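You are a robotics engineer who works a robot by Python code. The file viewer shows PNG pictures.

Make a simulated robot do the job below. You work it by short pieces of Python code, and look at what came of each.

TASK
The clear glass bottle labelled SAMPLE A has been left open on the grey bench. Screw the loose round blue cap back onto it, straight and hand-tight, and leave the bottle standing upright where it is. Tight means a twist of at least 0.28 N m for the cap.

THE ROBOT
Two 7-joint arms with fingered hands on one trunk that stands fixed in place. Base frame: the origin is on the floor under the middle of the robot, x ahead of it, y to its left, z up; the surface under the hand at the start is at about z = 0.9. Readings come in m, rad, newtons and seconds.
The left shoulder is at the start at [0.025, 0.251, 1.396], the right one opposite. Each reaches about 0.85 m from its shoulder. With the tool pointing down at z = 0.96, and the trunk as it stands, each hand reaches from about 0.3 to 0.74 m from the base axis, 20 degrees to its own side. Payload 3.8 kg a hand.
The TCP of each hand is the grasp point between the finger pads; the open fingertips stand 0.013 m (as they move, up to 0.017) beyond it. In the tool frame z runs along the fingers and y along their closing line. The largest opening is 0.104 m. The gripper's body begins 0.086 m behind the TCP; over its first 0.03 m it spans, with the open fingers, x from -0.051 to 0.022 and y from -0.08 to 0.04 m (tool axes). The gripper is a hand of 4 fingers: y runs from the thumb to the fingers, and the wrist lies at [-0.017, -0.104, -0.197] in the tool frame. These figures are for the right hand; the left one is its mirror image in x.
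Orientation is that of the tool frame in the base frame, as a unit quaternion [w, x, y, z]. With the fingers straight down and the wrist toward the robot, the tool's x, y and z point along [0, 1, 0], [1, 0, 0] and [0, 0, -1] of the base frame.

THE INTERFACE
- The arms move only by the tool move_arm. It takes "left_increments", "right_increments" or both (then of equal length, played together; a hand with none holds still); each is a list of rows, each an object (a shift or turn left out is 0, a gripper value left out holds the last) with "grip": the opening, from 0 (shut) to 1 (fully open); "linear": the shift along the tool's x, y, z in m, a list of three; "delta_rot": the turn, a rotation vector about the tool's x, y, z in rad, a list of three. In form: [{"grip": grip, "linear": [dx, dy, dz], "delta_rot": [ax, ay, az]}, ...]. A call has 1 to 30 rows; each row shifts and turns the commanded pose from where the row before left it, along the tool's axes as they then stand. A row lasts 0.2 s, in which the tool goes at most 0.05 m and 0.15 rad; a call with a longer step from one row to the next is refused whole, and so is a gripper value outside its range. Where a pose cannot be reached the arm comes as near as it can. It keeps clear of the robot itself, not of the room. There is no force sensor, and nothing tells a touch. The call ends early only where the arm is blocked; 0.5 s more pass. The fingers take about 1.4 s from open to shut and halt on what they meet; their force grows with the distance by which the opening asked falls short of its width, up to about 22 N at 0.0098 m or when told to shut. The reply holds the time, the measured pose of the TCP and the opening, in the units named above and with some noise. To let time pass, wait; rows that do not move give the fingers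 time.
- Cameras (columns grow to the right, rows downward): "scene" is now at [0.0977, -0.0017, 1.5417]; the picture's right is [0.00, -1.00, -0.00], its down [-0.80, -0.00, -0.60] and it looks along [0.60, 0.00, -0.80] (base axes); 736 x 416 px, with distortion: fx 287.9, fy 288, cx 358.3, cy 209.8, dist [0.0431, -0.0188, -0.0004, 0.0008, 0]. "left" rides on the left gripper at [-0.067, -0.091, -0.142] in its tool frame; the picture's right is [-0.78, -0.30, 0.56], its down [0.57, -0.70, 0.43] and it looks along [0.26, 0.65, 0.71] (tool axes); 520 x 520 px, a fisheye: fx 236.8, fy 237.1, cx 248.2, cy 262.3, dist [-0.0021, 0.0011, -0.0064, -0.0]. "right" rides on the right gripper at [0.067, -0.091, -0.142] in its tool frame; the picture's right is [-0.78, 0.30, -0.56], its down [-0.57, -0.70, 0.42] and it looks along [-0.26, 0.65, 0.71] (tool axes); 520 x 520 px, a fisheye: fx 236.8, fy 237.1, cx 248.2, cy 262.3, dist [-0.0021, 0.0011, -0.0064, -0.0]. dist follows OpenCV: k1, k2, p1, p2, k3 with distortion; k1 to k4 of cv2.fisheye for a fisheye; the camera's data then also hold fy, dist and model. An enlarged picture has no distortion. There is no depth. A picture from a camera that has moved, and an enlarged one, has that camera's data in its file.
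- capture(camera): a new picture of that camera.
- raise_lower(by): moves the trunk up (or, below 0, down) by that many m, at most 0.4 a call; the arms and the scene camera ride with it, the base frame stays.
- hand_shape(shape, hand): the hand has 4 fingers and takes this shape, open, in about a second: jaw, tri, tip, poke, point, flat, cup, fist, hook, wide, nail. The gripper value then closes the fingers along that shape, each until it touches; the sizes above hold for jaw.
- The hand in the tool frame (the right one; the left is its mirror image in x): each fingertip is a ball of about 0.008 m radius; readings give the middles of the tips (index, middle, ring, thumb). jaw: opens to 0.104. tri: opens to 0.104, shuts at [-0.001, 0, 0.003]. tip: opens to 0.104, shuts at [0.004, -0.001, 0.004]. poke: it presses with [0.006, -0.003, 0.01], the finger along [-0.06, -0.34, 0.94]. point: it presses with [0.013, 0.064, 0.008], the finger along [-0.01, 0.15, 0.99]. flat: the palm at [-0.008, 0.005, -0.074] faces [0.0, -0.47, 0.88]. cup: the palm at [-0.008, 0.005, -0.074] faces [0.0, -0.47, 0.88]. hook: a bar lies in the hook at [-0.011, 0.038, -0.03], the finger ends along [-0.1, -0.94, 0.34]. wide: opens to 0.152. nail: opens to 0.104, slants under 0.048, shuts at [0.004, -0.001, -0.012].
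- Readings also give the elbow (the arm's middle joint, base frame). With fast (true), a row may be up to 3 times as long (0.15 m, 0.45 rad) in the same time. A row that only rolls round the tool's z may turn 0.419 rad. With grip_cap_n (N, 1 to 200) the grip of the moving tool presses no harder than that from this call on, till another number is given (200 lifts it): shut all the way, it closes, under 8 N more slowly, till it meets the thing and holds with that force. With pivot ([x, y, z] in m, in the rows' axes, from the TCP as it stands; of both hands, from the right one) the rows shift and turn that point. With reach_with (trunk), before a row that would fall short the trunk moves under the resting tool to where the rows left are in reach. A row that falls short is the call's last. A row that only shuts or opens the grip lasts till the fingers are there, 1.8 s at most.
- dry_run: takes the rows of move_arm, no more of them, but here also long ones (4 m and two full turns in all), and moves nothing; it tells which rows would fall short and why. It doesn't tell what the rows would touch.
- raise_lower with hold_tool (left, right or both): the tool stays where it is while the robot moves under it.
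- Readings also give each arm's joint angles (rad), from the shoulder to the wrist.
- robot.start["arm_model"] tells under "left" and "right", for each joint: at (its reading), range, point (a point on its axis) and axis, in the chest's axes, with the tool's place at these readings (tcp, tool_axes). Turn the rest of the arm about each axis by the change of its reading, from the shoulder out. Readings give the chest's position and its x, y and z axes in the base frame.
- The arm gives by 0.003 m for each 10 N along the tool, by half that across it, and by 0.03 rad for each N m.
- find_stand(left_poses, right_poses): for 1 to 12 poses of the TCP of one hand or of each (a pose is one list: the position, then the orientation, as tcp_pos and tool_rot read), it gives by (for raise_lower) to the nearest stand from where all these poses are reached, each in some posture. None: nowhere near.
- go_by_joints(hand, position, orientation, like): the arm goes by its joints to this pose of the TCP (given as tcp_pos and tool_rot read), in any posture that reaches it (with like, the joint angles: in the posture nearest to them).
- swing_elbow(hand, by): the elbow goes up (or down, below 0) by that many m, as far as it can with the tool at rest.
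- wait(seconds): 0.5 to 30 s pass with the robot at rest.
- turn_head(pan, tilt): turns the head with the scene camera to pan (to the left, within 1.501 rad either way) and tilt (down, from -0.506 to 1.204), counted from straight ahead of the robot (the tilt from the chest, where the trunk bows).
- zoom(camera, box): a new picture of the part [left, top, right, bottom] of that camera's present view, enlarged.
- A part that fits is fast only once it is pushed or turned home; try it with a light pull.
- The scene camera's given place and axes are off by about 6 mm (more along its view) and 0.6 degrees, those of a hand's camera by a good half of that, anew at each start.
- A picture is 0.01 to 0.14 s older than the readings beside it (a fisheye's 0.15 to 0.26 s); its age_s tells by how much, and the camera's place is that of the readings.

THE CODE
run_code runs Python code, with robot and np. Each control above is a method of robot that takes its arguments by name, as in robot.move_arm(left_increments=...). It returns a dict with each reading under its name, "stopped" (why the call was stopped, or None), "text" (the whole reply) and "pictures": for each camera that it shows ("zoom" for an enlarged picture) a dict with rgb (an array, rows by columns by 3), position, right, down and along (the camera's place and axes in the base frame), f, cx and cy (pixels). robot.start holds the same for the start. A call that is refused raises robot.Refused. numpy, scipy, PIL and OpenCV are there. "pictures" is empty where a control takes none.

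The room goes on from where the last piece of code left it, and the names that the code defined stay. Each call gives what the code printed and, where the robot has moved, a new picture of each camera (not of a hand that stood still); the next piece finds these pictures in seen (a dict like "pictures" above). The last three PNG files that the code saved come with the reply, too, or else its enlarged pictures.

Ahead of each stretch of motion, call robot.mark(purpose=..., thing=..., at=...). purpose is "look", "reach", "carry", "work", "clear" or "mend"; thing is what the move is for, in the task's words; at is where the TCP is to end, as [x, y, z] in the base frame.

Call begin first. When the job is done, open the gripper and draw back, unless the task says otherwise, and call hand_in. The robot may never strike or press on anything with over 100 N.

Request:
begin()

```text
The code runs in /workdir/runs/start0.
clock: 0.0
left_tcp_pos: [0.4977, 0.0193, 1.1708]
left_tool_rot: [0.0, 0.707, 0.707, 0.0]
left_grip_width: 0.1037
left_shape: jaw
left_fingertips: [[-0.0113, 0.0591, 0.0028], [0.0113, 0.0606, 0.0043], [0.0352, 0.0601, 0.0005], [-0.0001, -0.0598, 0.0009]]
left_joint angles: [1.26, 0.314, -1.286, 1.841, 0.667, -1.696, 1.325]
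left_elbow: [0.3261, 0.3219, 1.3058]
right_tcp_pos: [0.4408, -0.4356, 1.2316]
right_tool_rot: [-0.001, 0.707, 0.707, 0.0]
right_grip_width: 0.1037
right_shape: jaw
right_fingertips: [[0.0123, 0.0589, 0.0024], [-0.0111, 0.0605, 0.0032], [-0.0352, 0.0596, -0.0005], [0.0, -0.0599, 0.0008]]
right_joint angles: [0.302, 1.321, -0.01, 2.063, 1.18, -1.361, 0.49]
right_elbow: [0.0759, -0.5623, 1.3262]
trunk travel left (down, up): [-0.546, 0.21]
chest position: [0.0085, -0.0024, 1.396]
chest axes: [[0.9999, -0.0002, -0.0156], [0.0002, 1.0, 0.0013], [0.0156, -0.0013, 0.9999]]
head pan, tilt: [0.003, 0.929]
at 0 s; pictures: scene, right, left
```

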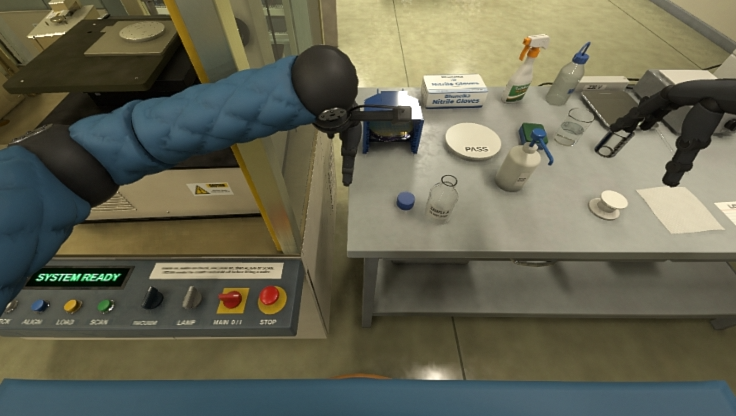

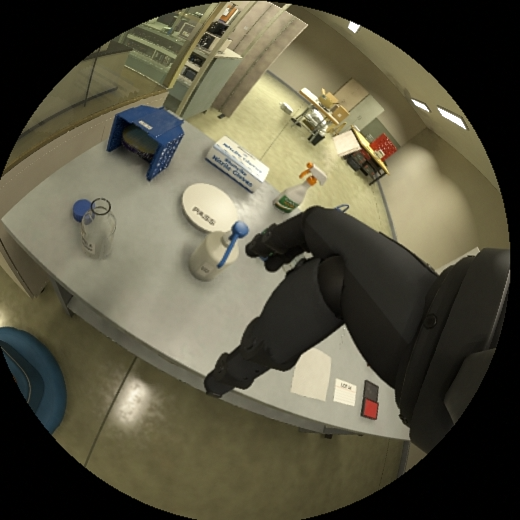

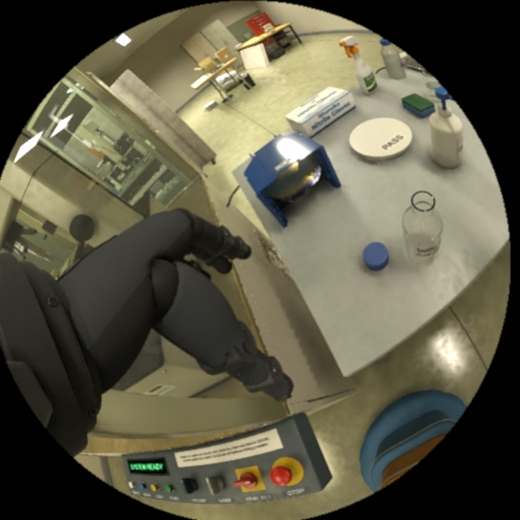

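```python
import json, cv2
from PIL import Image
print({k:v for k,v in robot.start.items() if k not in ('pictures','text')})
for c,p in robot.start['pictures'].items():
    print(c,{k:v for k,v in p.items() if k!='rgb'})
Z={}
Z['s1']=robot.zoom(camera='scene',box=[380,160,480,240])['pictures']['zoom']
Z['r1']=robot.zoom(camera='right',box=[55,180,145,270])['pictures']['zoom']
Z['l1']=robot.zoom(camera='left',box=[355,180,455,280])['pictures']['zoom']
for c,p in Z.items():
    print(c,p['rgb'].shape,{k:v for k,v in p.items() if k!='rgb'})
```

```text
{'stopped': None, 'clock': 0.0, 'left_tcp_pos': [0.4977, 0.0193, 1.1708], 'left_tool_rot': [0.0, 0.707, 0.707, 0.0], 'left_grip_width': 0.1037, 'left_shape': 'jaw', 'left_fingertips': [[-0.0113, 0.0591, 0.0028], [0.0113, 0.0606, 0.0043], [0.0352, 0.0601, 0.0005], [-0.0001, -0.0598, 0.0009]], 'left_joint angles': [1.26, 0.314, -1.286, 1.841, 0.667, -1.696, 1.325], 'left_elbow': [0.3261, 0.3219, 1.3058], 'right_tcp_pos': [0.4408, -0.4356, 1.2316], 'right_tool_rot': [-0.001, 0.707, 0.707, 0.0], 'right_grip_width': 0.1037, 'right_shape': 'jaw', 'right_fingertips': [[0.0123, 0.0589, 0.0024], [-0.0111, 0.0605, 0.0032], [-0.0352, 0.0596, -0.0005], [0.0, -0.0599, 0.0008]], 'right_joint angles': [0.302, 1.321, -0.01, 2.063, 1.18, -1.361, 0.49], 'right_elbow': [0.0759, -0.5623, 1.3262], 'trunk travel left (down, up)': [-0.546, 0.21], 'chest position': [0.0085, -0.0024, 1.396], 'chest axes': [[0.9999, -0.0002, -0.0156], [0.0002, 1.0, 0.0013], [0.0156, -0.0013, 0.9999]], 'head pan, tilt': [0.003, 0.929], 'arm_model': {'left': {'at': [1.26048, 0.31433, -1.28666, 1.8408, 0.66724, -1.69698, 1.3254], 'range': [[-1.15192, 2.96706], [-0.40143, 2.56563], [-2.56563, 2.56563], [0.03491, 2.51327], [-2.86234, 2.86234], [-2.00713, 2.00713], [-3.00197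, 3.00197]], 'point': [[0.0164, 0.1834, 0.0006], [0.0164, 0.2525, 0.0005], [0.104, 0.2823, -0.0274], [0.3195, 0.325, -0.0872], [0.3589, 0.235, -0.0703], [0.3818, 0.0404, -0.0199], [0.4156, 0.0403, -0.0633]], 'axis': [[0.0, -1.0, 0.0013], [0.3028, 0.0012, 0.953], [-0.9063, -0.3088, 0.2884], [-0.2081, -0.2679, -0.9407], [-0.1128, 0.9619, -0.249], [-0.7646, -0.244, -0.5965], [-0.6153, 0.0011, 0.7883]], 'slides': [False, False, False, False, False, False, False], 'tcp': [0.4895, 0.0233, -0.2146], 'tool_axes': [[-0.0003, 1.0, -0.0016], [0.9999, 0.0003, 0.017], [0.017, -0.0016, -0.9999]]}, 'right': {'at': [0.30194, 1.32174, -0.01082, 2.06385, 1.17932, -1.36136, 0.49009], 'range': [[-1.15192, 2.96706], [-0.40143, 2.56563], [-2.56563, 2.56563], [0.03491, 2.51327], [-2.86234, 2.86234], [-2.00713, 2.00713], [-3.00197, 3.00197]], 'point': [[0.0164, -0.1798, 0.001], [0.0164, -0.2488, 0.0011], [0.0235, -0.3426, -0.0215], [0.0685, -0.5613, -0.0657], [0.1608, -0.5426, -0.0329], [0.3243, -0.4492, 0.0412], [0.3581, -0.4492, -0.0022]], 'axis': [[0.0, -1.0, 0.0013], [-0.954, -0.0004, -0.2999], [0.0739, -0.9695, -0.2338], [-0.2803, -0.2452, 0.9281], [0.8081, 0.4615, 0.366], [0.3719, -0.8816, 0.2906], [0.6149, -0.0006, -0.7886]], 'slides': [False, False, False, False, False, False, False], 'tcp': [0.432, -0.4326, -0.1536], 'tool_axes': [[-0.0008, 1.0, -0.0013], [0.9999, 0.0008, 0.0164], [0.0164, -0.0013, -0.9999]]}}}
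scene {'position': array([ 0.0977, -0.0017,  1.5417]), 'right': array([ 0.0035, -1.    , -0.0013]), 'down': array([-0.8022, -0.0021, -0.5971]), 'along': array([ 0.5971,  0.0032, -0.8022]), 'f': 287.9, 'cx': 358.3, 'cy': 209.8, 'fy': 288.0, 'dist': array([ 0.0431, -0.0188, -0.0004,  0.0008,  0.    ]), 'model': 'radial', 'age_s': 0.016}
right {'position': array([ 0.3507, -0.3687,  1.373 ]), 'right': array([ 0.2985, -0.7768,  0.5544]), 'down': array([-0.7016, -0.5724, -0.4245]), 'along': array([ 0.6471, -0.2622, -0.7159]), 'f': 236.8, 'cx': 248.2, 'cy': 262.3, 'fy': 237.1, 'dist': array([-0.0021,  0.0011, -0.0064, -0.    ]), 'model': 'fisheye', 'age_s': 0.241}
left {'position': array([ 0.4082, -0.0461,  1.3137]), 'right': array([-0.2974, -0.775 , -0.5576]), 'down': array([-0.7024,  0.5732, -0.4221]), 'along': array([ 0.6467,  0.2661, -0.7148]), 'f': 236.8, 'cx': 248.2, 'cy': 262.3, 'fy': 237.1, 'dist': array([-0.0021,  0.0011, -0.0064, -0.    ]), 'model': 'fisheye', 'age_s': 0.259}
s1 (416, 736, 3) {'position': array([ 0.0977, -0.0017,  1.5417]), 'right': array([ 0.0035, -1.    , -0.0013]), 'down': array([-0.8022, -0.0021, -0.5971]), 'along': array([ 0.5971,  0.0032, -0.8022]), 'f': 1498.8, 'cx': -2.7, 'cy': 258.6, 'age_s': 0.016}
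r1 (520, 520, 3) {'position': array([ 0.3507, -0.3687,  1.373 ]), 'right': array([ 0.2985, -0.7768,  0.5544]), 'down': array([-0.7016, -0.5724, -0.4245]), 'along': array([ 0.6471, -0.2622, -0.7159]), 'f': 775.3, 'cx': 881.4, 'cy': 430.9, 'age_s': 0.241}
l1 (520, 520, 3) {'position': array([ 0.4082, -0.0461,  1.3137]), 'right': array([-0.2974, -0.775 , -0.5576]), 'down': array([-0.7024,  0.5732, -0.4221]), 'along': array([ 0.6467,  0.2661, -0.7148]), 'f': 649.8, 'cx': -315.9, 'cy': 392.3, 'age_s': 0.259}
at 0 s; pictures: 002_zoom.png, 003_zoom.png, 004_zoom.png
```

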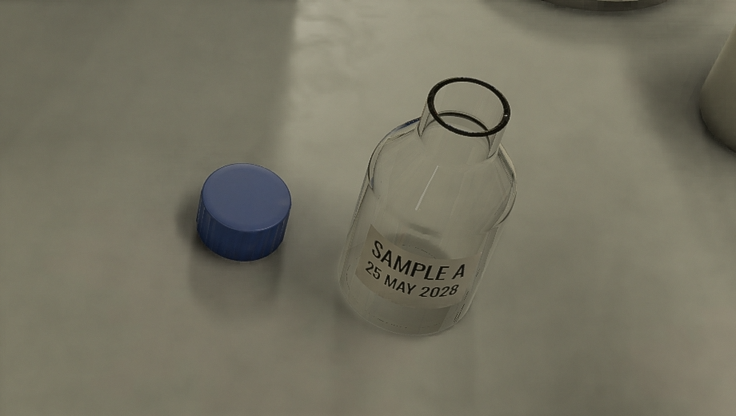

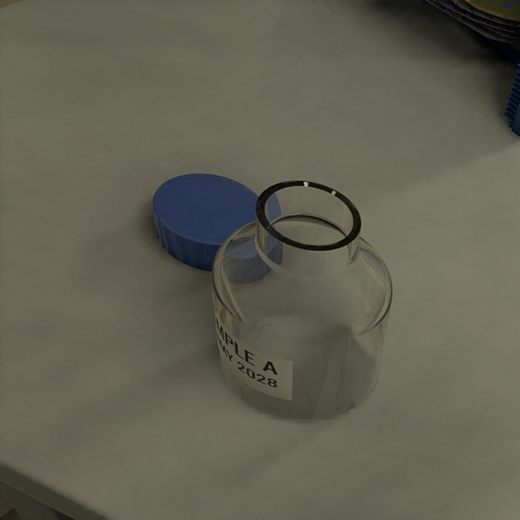

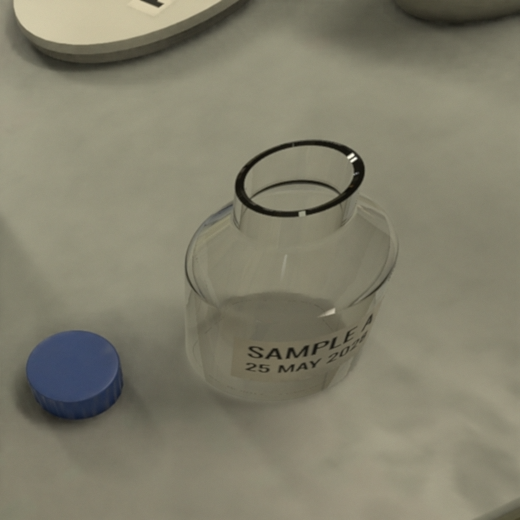

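```python
def ray(p,u,v):
    if p.get('model')=='fisheye':
        K=np.array([[p['f'],0,p['cx']],[0,p['fy'],p['cy']],[0,0,1]])
        x,y=cv2.fisheye.undistortPoints(np.array([[[u,v]]],float),K,np.array(p['dist'],float))[0,0]
    elif p.get('model')=='radial':
        K=np.array([[p['f'],0,p['cx']],[0,p['fy'],p['cy']],[0,0,1]])
        x,y=cv2.undistortPoints(np.array([[[u,v]]],float),K,np.array(p['dist'],float))[0,0]
    else:
        x=(u-p['cx'])/p['f']; y=(v-p['cy'])/p['f']
    d=x*np.array(p['right'])+y*np.array(p['down'])+np.array(p['along'])
    return np.array(p['position']),d/np.linalg.norm(d)
def proj(p,X):
    X=np.atleast_2d(X)-p['position']
    c=np.stack([X@p['right'],X@p['down'],X@p['along']],1)
    if p.get('model')=='fisheye':
        r=np.hypot(c[:,0],c[:,1]); th=np.arctan2(r,c[:,2]); k=p['dist']
        td=th*(1+k[0]*th**2+k[1]*th**4+k[2]*th**6+k[3]*th**8)
        return np.stack([p['cx']+p['f']*td*c[:,0]/r,p['cy']+p['fy']*td*c[:,1]/r],1)
    if p.get('model')=='radial':
        K=np.array([[p['f'],0,p['cx']],[0,p['fy'],p['cy']],[0,0,1]])
        return cv2.projectPoints(c,np.zeros(3),np.zeros(3),K,np.array(p['dist'],float))[0][:,0]
    return np.stack([p['cx']+p['f']*c[:,0]/c[:,2],p['cy']+p['f']*c[:,1]/c[:,2]],1)
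def tri(rs):
    A=np.zeros((3,3));b=np.zeros(3)
    for o,d in rs:
        M=np.eye(3)-np.outer(d,d);A+=M;b+=M@o
    X=np.linalg.solve(A,b)
    return X,[np.linalg.norm(np.cross(X-o,d)) for o,d in rs]
def onz(p,u,v,z):
    o,d=ray(p,u,v);return o+d*(z-o[2])/d[2]
np.set_printoptions(precision=4,suppress=True)
print('mouth',tri([ray(Z['s1'],469,107),ray(Z['r1'],308.5,215),ray(Z['l1'],300,178)]))
print('cap',tri([ray(Z['s1'],246,197),ray(Z['r1'],210,209),ray(Z['l1'],73,366)]))
Z['s2']=robot.zoom(camera='scene',box=[410,166,476,232])['pictures']['zoom']
Z['s3']=robot.zoom(camera='scene',box=[345,60,645,280])['pictures']['zoom']
Z['l2']=robot.zoom(camera='left',box=[350,230,400,280])['pictures']['zoom']
for k in ['s1','r1','l1']:
    im=Z[k]['rgb']
    print(k,Z[k]['f'])
```

```text
mouth (array([ 0.5579, -0.2118,  1.0377]), [np.float64(0.001295249831425303), np.float64(0.00018216304057737224), np.float64(0.0011822463690741266)])
cap (array([ 0.5956, -0.1298,  0.9265]), [np.float64(0.0008178073160875326), np.float64(0.0002415717480258289), np.float64(0.0009608138260696594)])
s1 1498.8
r1 775.3
l1 649.8
at 0 s; pictures: 005_zoom.png, 006_zoom.png, 007_zoom.png
```

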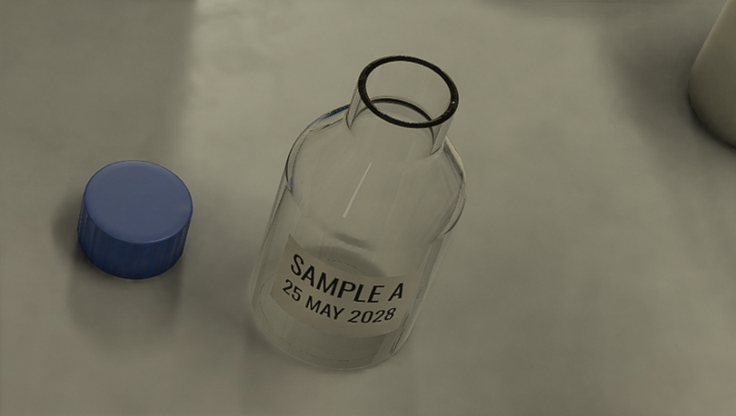

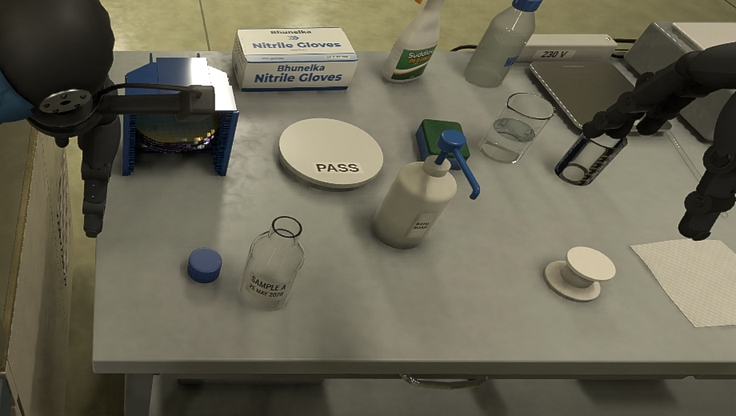

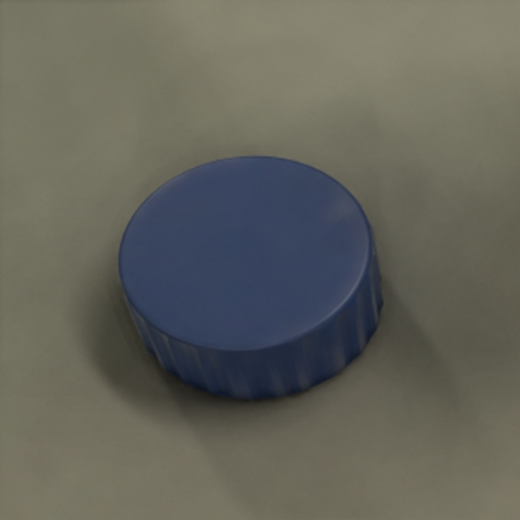

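```python
def circ(c,r,n=90):
    a=np.linspace(0,2*np.pi,n)
    return np.array(c)+np.stack([r*np.cos(a),r*np.sin(a),0*a],1)
def draw(p,curves,name=None,s=2,gain=1.3):
    im=np.clip(p['rgb'].astype(float)*gain,0,255).astype(np.uint8)
    im=cv2.resize(im,None,fx=s,fy=s,interpolation=cv2.INTER_CUBIC)
    cols=[(255,0,0),(0,255,0),(255,255,0),(0,255,255),(255,0,255),(255,128,0),(255,255,255)]
    for i,c in enumerate(curves):
        uv=(proj(p,c)+0.5)*s-0.5
        for q in uv:
            if np.all(np.abs(q)<1e4): cv2.circle(im,(int(round(q[0])),int(round(q[1]))),1,cols[i%7],-1)
    if name: Image.fromarray(im).save(name)
    return im
# dark ring fit
from scipy.optimize import least_squares
def ring_pts(p,box,thr):
    g=p['rgb'].astype(float).mean(2)
    m=np.zeros(g.shape,bool);m[box[1]:box[3],box[0]:box[2]]=g[box[1]:box[3],box[0]:box[2]]<thr
    return np.argwhere(m)[:,::-1]
for k,box in [('s1',[420,70,520,145]),('r1',[250,172,368,256]),('l1',[230,132,372,222]),('s2',[350,50,465,135])]:
    pts=ring_pts(Z[k],box,45)
    P=np.array([onz(Z[k],u,v,1.0377) for u,v in pts])[:,:2]
    r=least_squares(lambda x:np.linalg.norm(P-x[:2],axis=1)-x[2],[0.558,-0.212,0.018],loss='cauchy',f_scale=0.001)
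    rr=np.linalg.norm(P-r.x[:2],axis=1)
    print(k,r.x,np.percentile(rr,[20,50,98]))
M=np.array([0.5579,-0.2118,1.0377]);C=np.array([0.5956,-0.1298,0.9265])
cv=[circ(M,0.0195),circ([M[0],M[1],0.9],0.035),circ([M[0],M[1],0.99],0.035),circ(C,0.0225),circ([C[0],C[1],0.9],0.0225)]
draw(Z['s2'],cv,'a.png');draw(Z['r1'],cv,'b.png');draw(Z['l1'],cv,'c.png')
```

```text
s1 [ 0.5595 -0.2128  0.017 ] [0.016  0.0169 0.0182]
r1 [ 0.558  -0.2121  0.0168] [0.0157 0.0167 0.0181]
l1 [ 0.5582 -0.2099  0.0169] [0.0161 0.0168 0.0179]
s2 [ 0.5594 -0.2129  0.017 ] [0.016  0.0169 0.0182]
at 0 s; pictures: a.png, b.png, c.png
```

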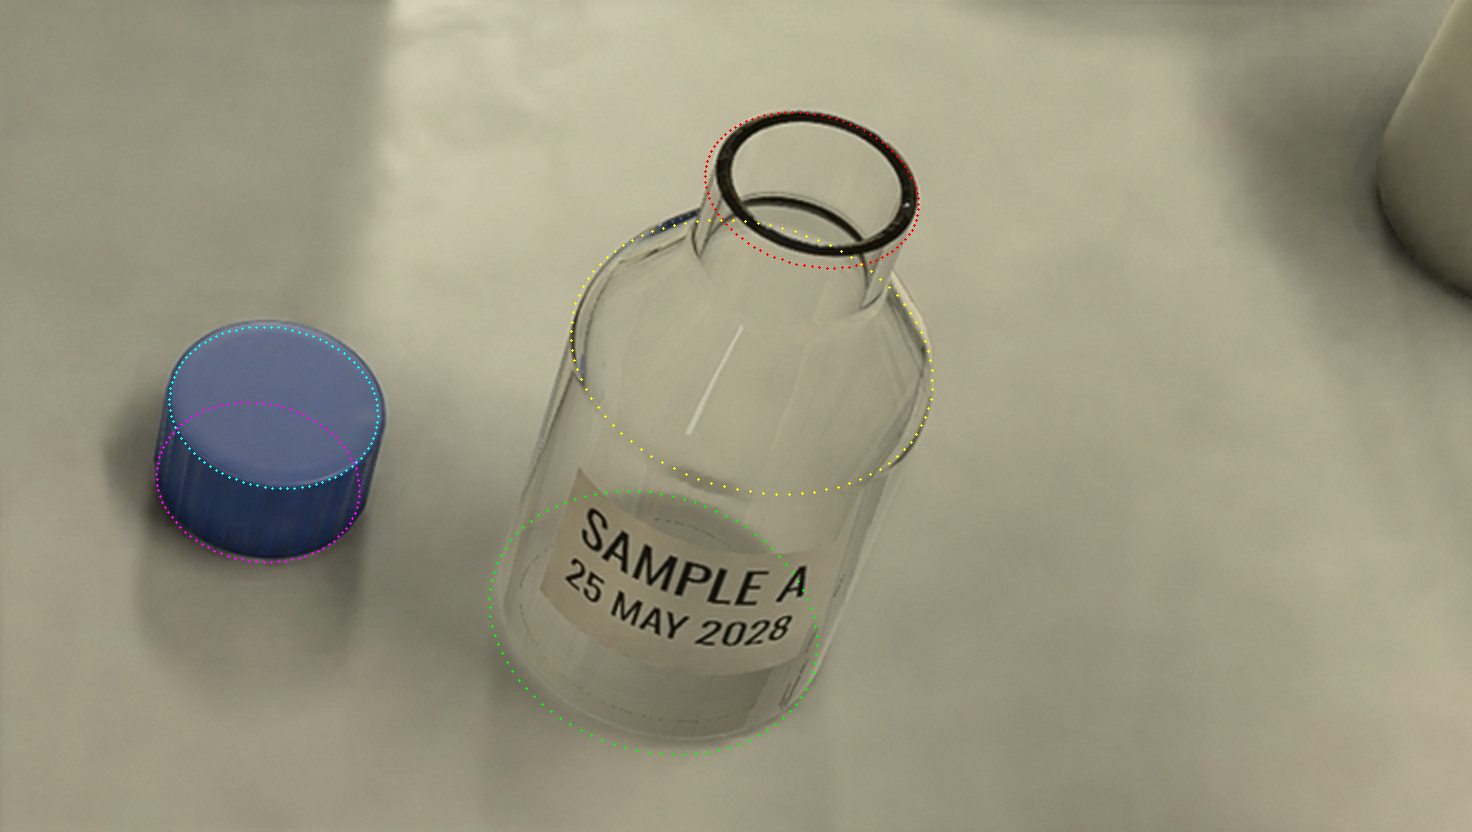

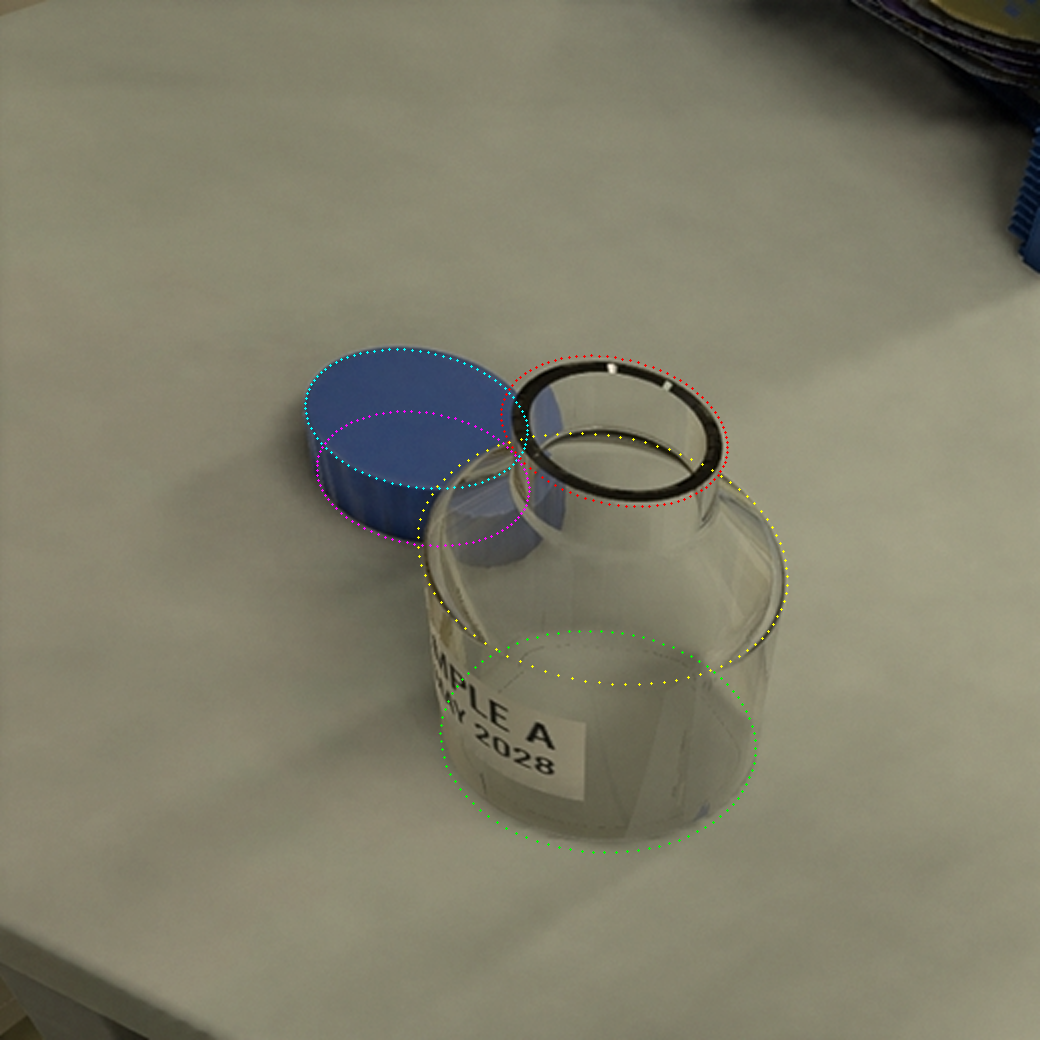

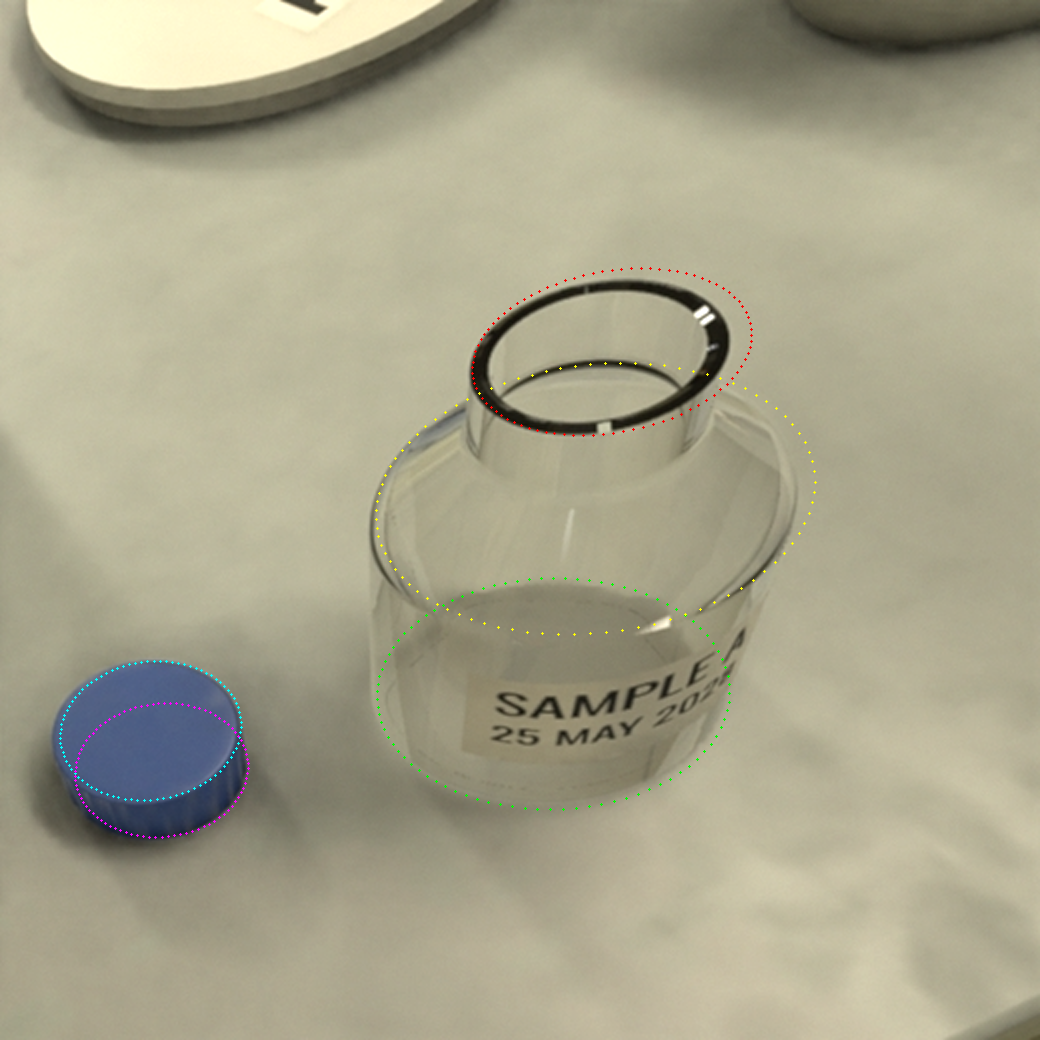

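```python
S=robot.start['pictures']
for k in S: Image.fromarray(cv2.resize(S[k]['rgb'],None,fx=2,fy=2,interpolation=cv2.INTER_CUBIC)).save(f'{k}_big.png')
print('stop',tri([ray(S['scene'],269,294),ray(S['left'],280,476)]))
print('main',tri([ray(S['scene'],229,297),ray(S['left'],243,482)]))
print('bench corner',tri([ray(S['scene'],347,250),ray(S['left'],345,376),ray(S['right'],2,219)]))
print('soap top',tri([ray(S['scene'],538,132),ray(S['left'],441,92),ray(S['right'],240,229)]))
for uv in [(347,250),(730,254),(353,90),(510,180),(473,143),(606,208),(365,152),(418,152)]:
    print(uv,onz(S['scene'],*uv,0.901))
```

```text
stop (array([0.3219, 0.1901, 0.9381]), [np.float64(0.0007394021792293277), np.float64(0.0007394021792292651)])
main (array([0.32  , 0.2786, 0.9272]), [np.float64(0.0001465611743259898), np.float64(0.00014656117432600382)])
bench corner (array([0.4506, 0.0286, 0.8954]), [np.float64(0.0011554667131678687), np.float64(0.0026218542023491768), np.float64(0.0019096528310812463)])
soap top (array([ 0.6784, -0.4374,  1.0764]), [np.float64(0.003935813298266046), np.float64(0.0014647889162479207), np.float64(0.0030214789624876605)])
(347, 250) [0.4487 0.0288 0.901 ]
(730, 254) [ 0.4422 -0.9038  0.901 ]
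(353, 90) [1.1682 0.0242 0.901 ]
(510, 180) [ 0.6857 -0.4484  0.901 ]
(473, 143) [ 0.8513 -0.3781  0.901 ]
(606, 208) [ 0.5821 -0.6728  0.901 ]
(365, 152) [ 0.809  -0.0201  0.901 ]
(418, 152) [ 0.8088 -0.192   0.901 ]
at 0 s; pictures: scene_big.png, right_big.png, left_big.png
```

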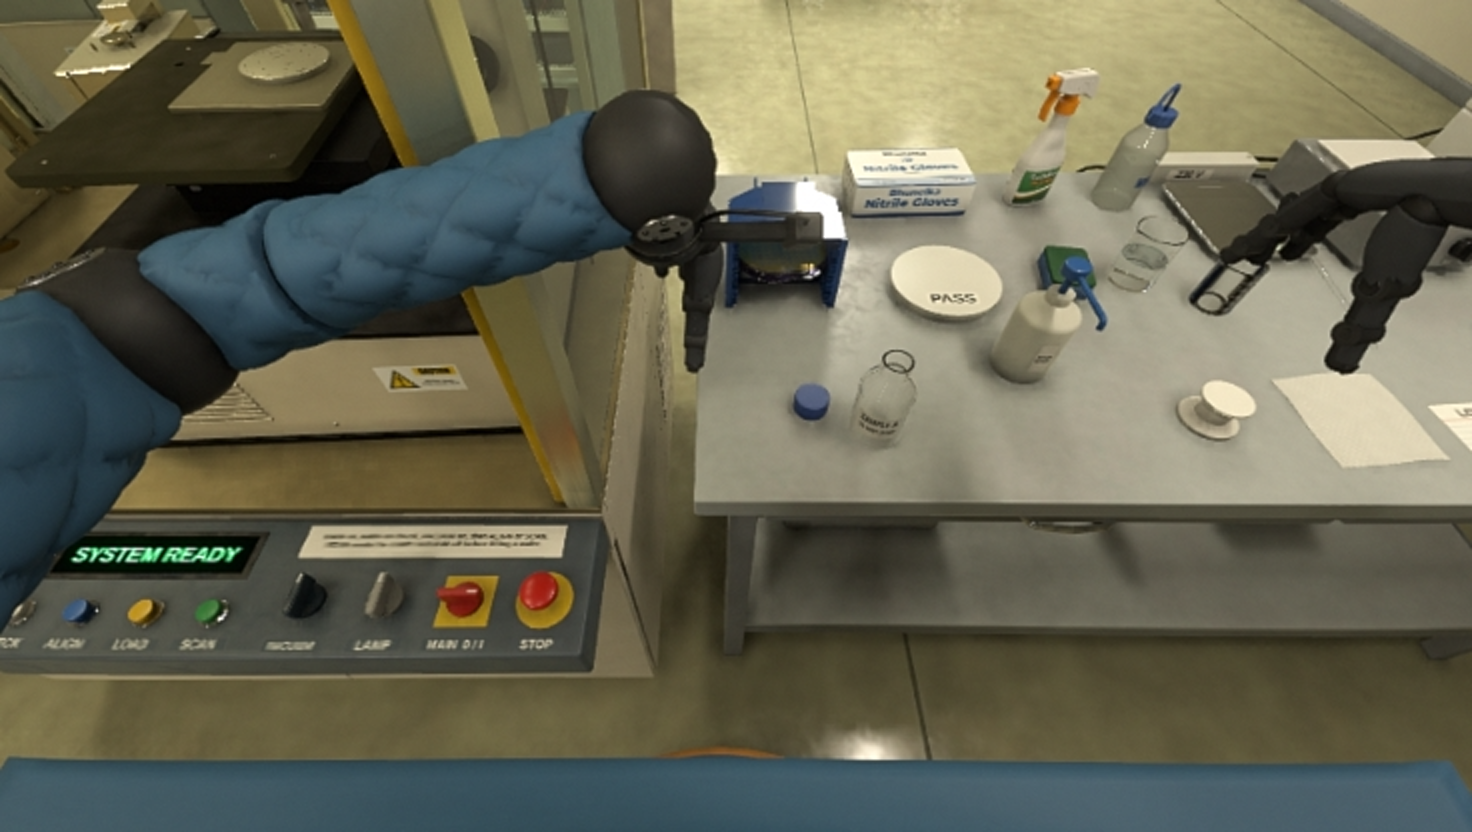

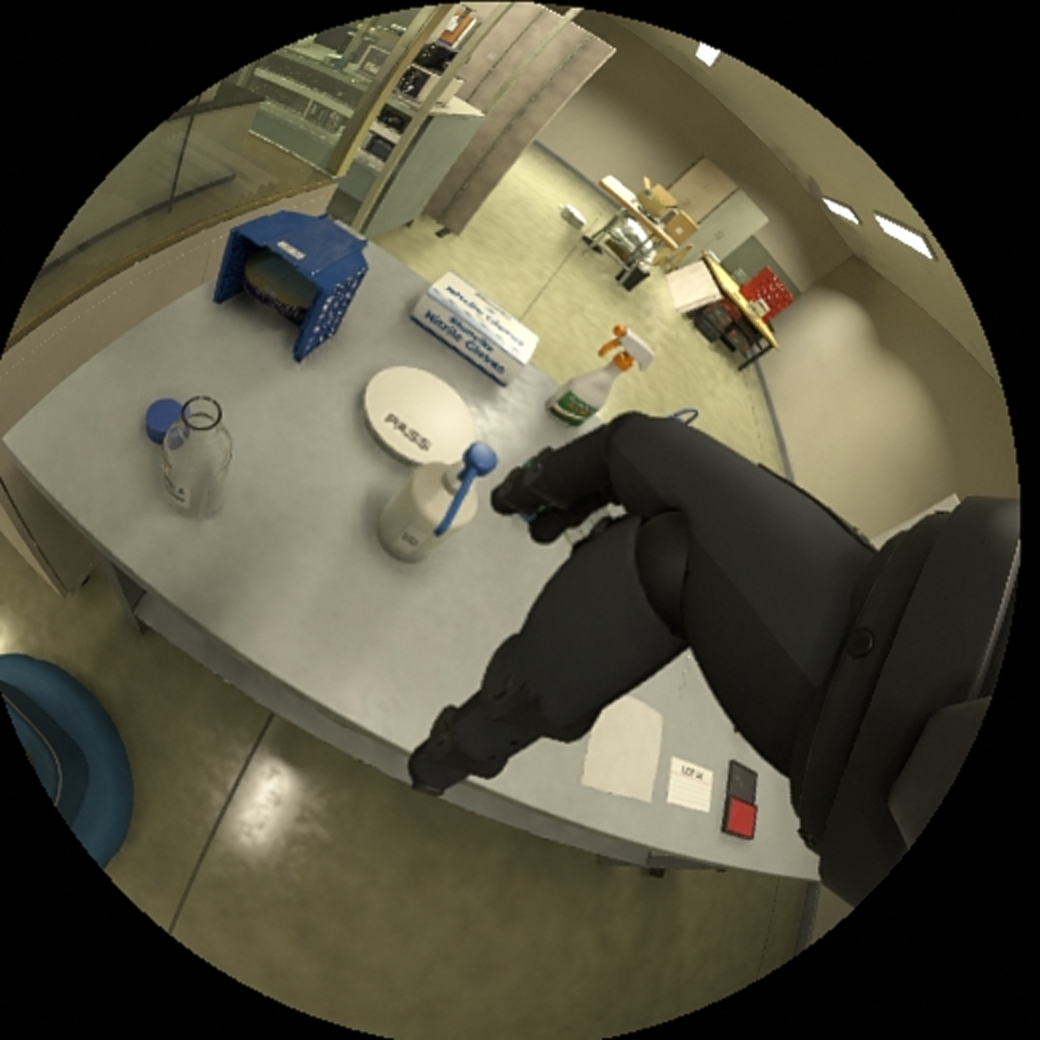

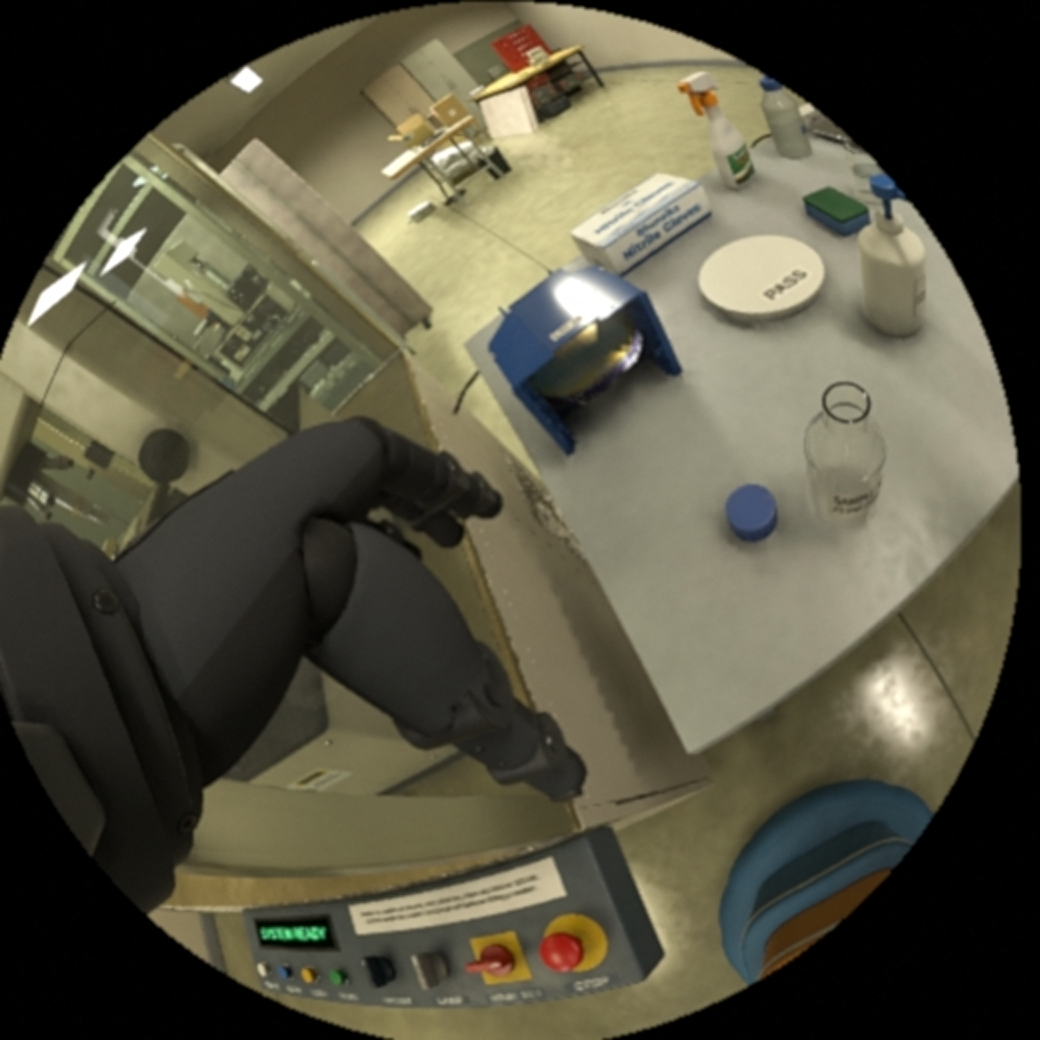

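```python
print('panel TR',tri([ray(S['scene'],302,260),ray(S['left'],305,414)]))
print('panel BR',tri([ray(S['scene'],297,335),ray(S['left'],322,490)]))
print('label TR',tri([ray(S['scene'],284,263),ray(S['left'],277,429)]))
for z in (0.9,0.95):
  for uv in [(301,253),(283,253),(278,250)]: print(z,uv,onz(S['scene'],*uv,z))
def onx(p,u,v,x):
    o,d=ray(p,u,v);return o+d*(x-o[0])/d[0]
for x in (0.42,0.45):
  for uv in [(283,253),(235,147),(165,0),(180,0),(243,75),(228,0),(320,0),(303,200)]: print(x,uv,onx(S['scene'],*uv,x))
from scipy.spatial.transform import Rotation as Rot
AM=robot.start['arm_model']
def fk(side,q,chest=None,CA=None,full=False):
    m=AM[side]
    if chest is None: chest=np.array(robot.start['chest position'])
    if CA is None: CA=np.array(robot.start['chest axes']).T
    R=np.eye(3);t=np.zeros(3);pts=[]
    for i in range(7):
        p=np.array(m['point'][i]);a=np.array(m['axis'][i]);a=a/np.linalg.norm(a)
        pts.append(chest+CA@(R@p+t))
        Ri=Rot.from_rotvec(a*(q[i]-m['at'][i])).as_matrix()
        t=R@(p-Ri@p)+t;R=R@Ri
    pos=chest+CA@(R@np.array(m['tcp'])+t);Rt=CA@R@np.array(m['tool_axes']).T
    return (pos,Rt,np.array(pts)) if full else (pos,Rt)
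for s in ('left','right'): print(fk(s,AM[s]['at'],full=True))
a=robot.zoom(camera='scene',box=[140,0,380,280])
b=robot.zoom(camera='left',box=[130,330,370,520])
```

```text
panel TR (array([0.4199, 0.1316, 0.8942]), [np.float64(0.008628146020988672), np.float64(0.008628146020988716)])
panel BR (array([0.2556, 0.1386, 0.893 ]), [np.float64(0.010157483203830454), np.float64(0.010157483203830402)])
label TR (array([0.4091, 0.1787, 0.9084]), [np.float64(0.0002577030455303291), np.float64(0.00025770304553024507)])
0.9 (301, 253) [0.4406 0.1434 0.9   ]
0.9 (283, 253) [0.4406 0.1882 0.9   ]
0.9 (278, 250) [0.449 0.202 0.9  ]
0.95 (301, 253) [0.4139 0.1321 0.95  ]
0.95 (283, 253) [0.4139 0.1734 0.95  ]
0.95 (278, 250) [0.4217 0.1862 0.95  ]
0.42 (283, 253) [0.42   0.1768 0.9386]
0.42 (235, 147) [0.42   0.1779 1.2598]
0.42 (165, 0) [0.42   0.1812 1.4376]
0.42 (180, 0) [0.42   0.1671 1.4377]
0.42 (243, 75) [0.42   0.1317 1.3663]
0.42 (228, 0) [0.42   0.1221 1.438 ]
0.42 (320, 0) [0.42   0.0357 1.4385]
0.42 (303, 200) [0.42   0.0991 1.1378]
0.45 (283, 253) [0.45   0.1934 0.8824]
0.45 (235, 147) [0.45   0.1946 1.2336]
0.45 (165, 0) [0.45   0.1982 1.4279]
0.45 (180, 0) [0.45   0.1829 1.428 ]
0.45 (243, 75) [0.45   0.1441 1.3499]
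0.45 (228, 0) [0.45   0.1336 1.4283]
0.45 (320, 0) [0.45   0.0392 1.4289]
0.45 (303, 200) [0.45   0.1085 1.1002]
(array([0.4946, 0.0211, 1.1738]), array([[-0.0001,  1.0001,  0.0014],
       [ 1.    ,  0.0001, -0.0003],
       [-0.0003,  0.0014, -1.0001]]), array([[0.0249, 0.181 , 1.3966],
       [0.025 , 0.2501, 1.3966],
       [0.1121, 0.2799, 1.3673],
       [0.3267, 0.3226, 1.3042],
       [0.3663, 0.2326, 1.3204],
       [0.39  , 0.0379, 1.3702],
       [0.4231, 0.0379, 1.3263]]))
(array([ 0.438 , -0.4349,  1.2351]), array([[-0.0006,  1.0001,  0.0008],
       [ 1.    ,  0.0006, -0.    ],
       [ 0.    ,  0.0008, -1.0001]]), array([[ 0.0249, -0.1822,  1.3965],
       [ 0.0249, -0.2512,  1.3965],
       [ 0.0316, -0.345 ,  1.3737],
       [ 0.0759, -0.5636,  1.3285],
       [ 0.1687, -0.545 ,  1.3599],
       [ 0.3333, -0.4517,  1.4316],
       [ 0.3664, -0.4517,  1.3876]]))
at 0 s; pictures: 008_zoom.png, 009_zoom.png
```

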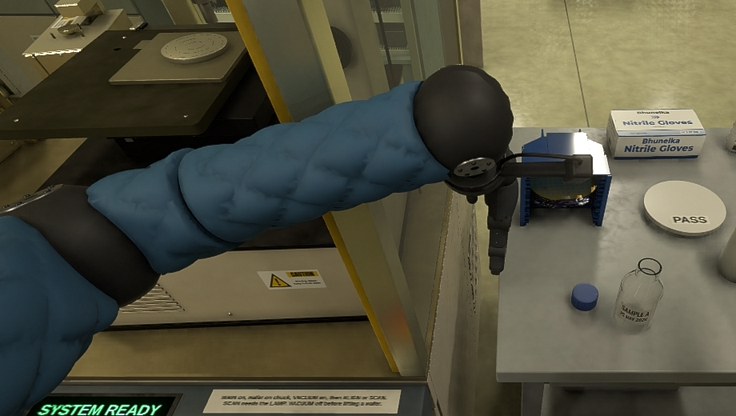

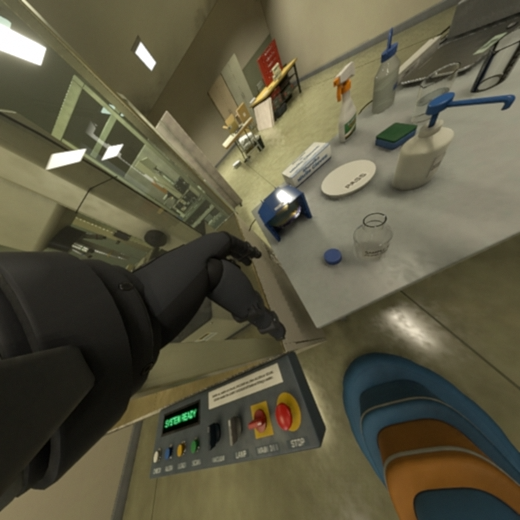

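```python
def Rdown(psi):
    c,s=np.cos(np.radians(psi)),np.sin(np.radians(psi))
    return np.array([[-s,c,0],[c,s,0],[0,0,-1.]]).T
def Rside(side,yaw,tilt):
    c,s=np.cos(np.radians(yaw)),np.sin(np.radians(yaw));t=np.radians(tilt)
    z=np.array([c*np.cos(t),s*np.cos(t),-np.sin(t)])
    y=np.array([-s,c,0.]) if side=='left' else np.array([s,-c,0.])
    return np.array([np.cross(y,z),y,z]).T
def quat(R):
    x,y,z,w=Rot.from_matrix(R).as_quat();return [float(w),float(x),float(y),float(z)]
def Rq(q): return Rot.from_quat([q[1],q[2],q[3],q[0]]).as_matrix()
def pose(p,R): return [float(v) for v in p]+quat(R)
CH0=np.array(robot.start['chest position'])
def ik(side,p,R,q0,dz=0,w=0.003):
    rg=np.array(AM[side]['range']);q0=np.clip(q0,rg[:,0]+0.021,rg[:,1]-0.021)
    def f(q):
        a,b=fk(side,q,CH0+[0,0,dz])
        return np.r_[a-p,0.2*Rot.from_matrix(b@R.T).as_rotvec(),w*(q-q0)]
    r=least_squares(f,q0,bounds=(rg[:,0]+0.02,rg[:,1]-0.02))
    return r.x,np.linalg.norm(r.fun[:6])
B=np.array([0.5582,-0.2115])
for side in ('right','left'):
  for dz in (0,-0.1,-0.2):
    out=[]
    q00,e=ik(side,np.r_[B,1.035],Rdown(0 if side=='right' else -40),np.array(AM[side]['at']),dz)
    for sg in (1,-1):
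        q=q00;psi=0 if side=='right' else -40
        while abs(psi)<200:
            q1,e=ik(side,np.r_[B,1.035],Rdown(psi+10*sg),q,dz)
            if e>0.002:break
            q=q1;psi+=10*sg
        out.append((psi,np.round(q,2)))
    print(side,dz,out)
for yaw in (-30,-45,-60,-75):
  for tilt in (10,25,40):
    r=robot.find_stand(left_poses=[pose(np.r_[B,0.96],Rside('left',yaw,tilt))])
    print(yaw,tilt,r['text'][:200].replace('\n',' | '))
```

```text
right 0 [(120, array([ 1.23,  0.16, -0.83,  0.25,  1.4 , -1.71, -2.08])), (-130, array([ 1.2 , -0.23,  0.19,  0.24, -0.69, -1.92,  2.41]))]
right -0.1 [(130, array([ 1.33,  0.21, -0.81,  0.46,  1.41, -1.95, -2.01])), (-140, array([ 1.57, -0.  , -2.03,  0.45,  1.79, -1.99,  2.83]))]
right -0.2 [(130, array([ 1.55,  0.28, -1.18,  0.51,  1.83, -1.99, -1.89])), (-140, array([ 1.86, -0.05, -2.55,  0.54,  2.34, -1.99,  2.76]))]
left 0 [(-40, array([ 1.23, -0.38, -1.55,  0.57,  1.01, -0.74,  0.41])), (-40, array([ 1.23, -0.38, -1.55,  0.57,  1.01, -0.74,  0.41]))]
left -0.1 [(-30, array([ 1.37, -0.38, -1.42,  0.7 ,  0.89, -1.03,  0.65])), (-50, array([ 1.32, -0.38, -1.22,  0.61,  1.02, -0.97,  0.08]))]
left -0.2 [(-30, array([ 1.54, -0.38, -1.31,  0.73,  0.98, -1.18,  0.61])), (-60, array([ 1.58, -0.38, -1.33,  0.54,  1.45, -1.05, -0.16]))]
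-30 10 by: -0.3
-30 25 by: None
-30 40 by: None
-45 10 by: -0.3
-45 25 by: -0.3
-45 40 by: -0.4
-60 10 by: -0.3
-60 25 by: -0.3
-60 40 by: -0.3
-75 10 by: -0.3
-75 25 by: -0.2
-75 40 by: -0.3
at 0 s; pictures: scene
```

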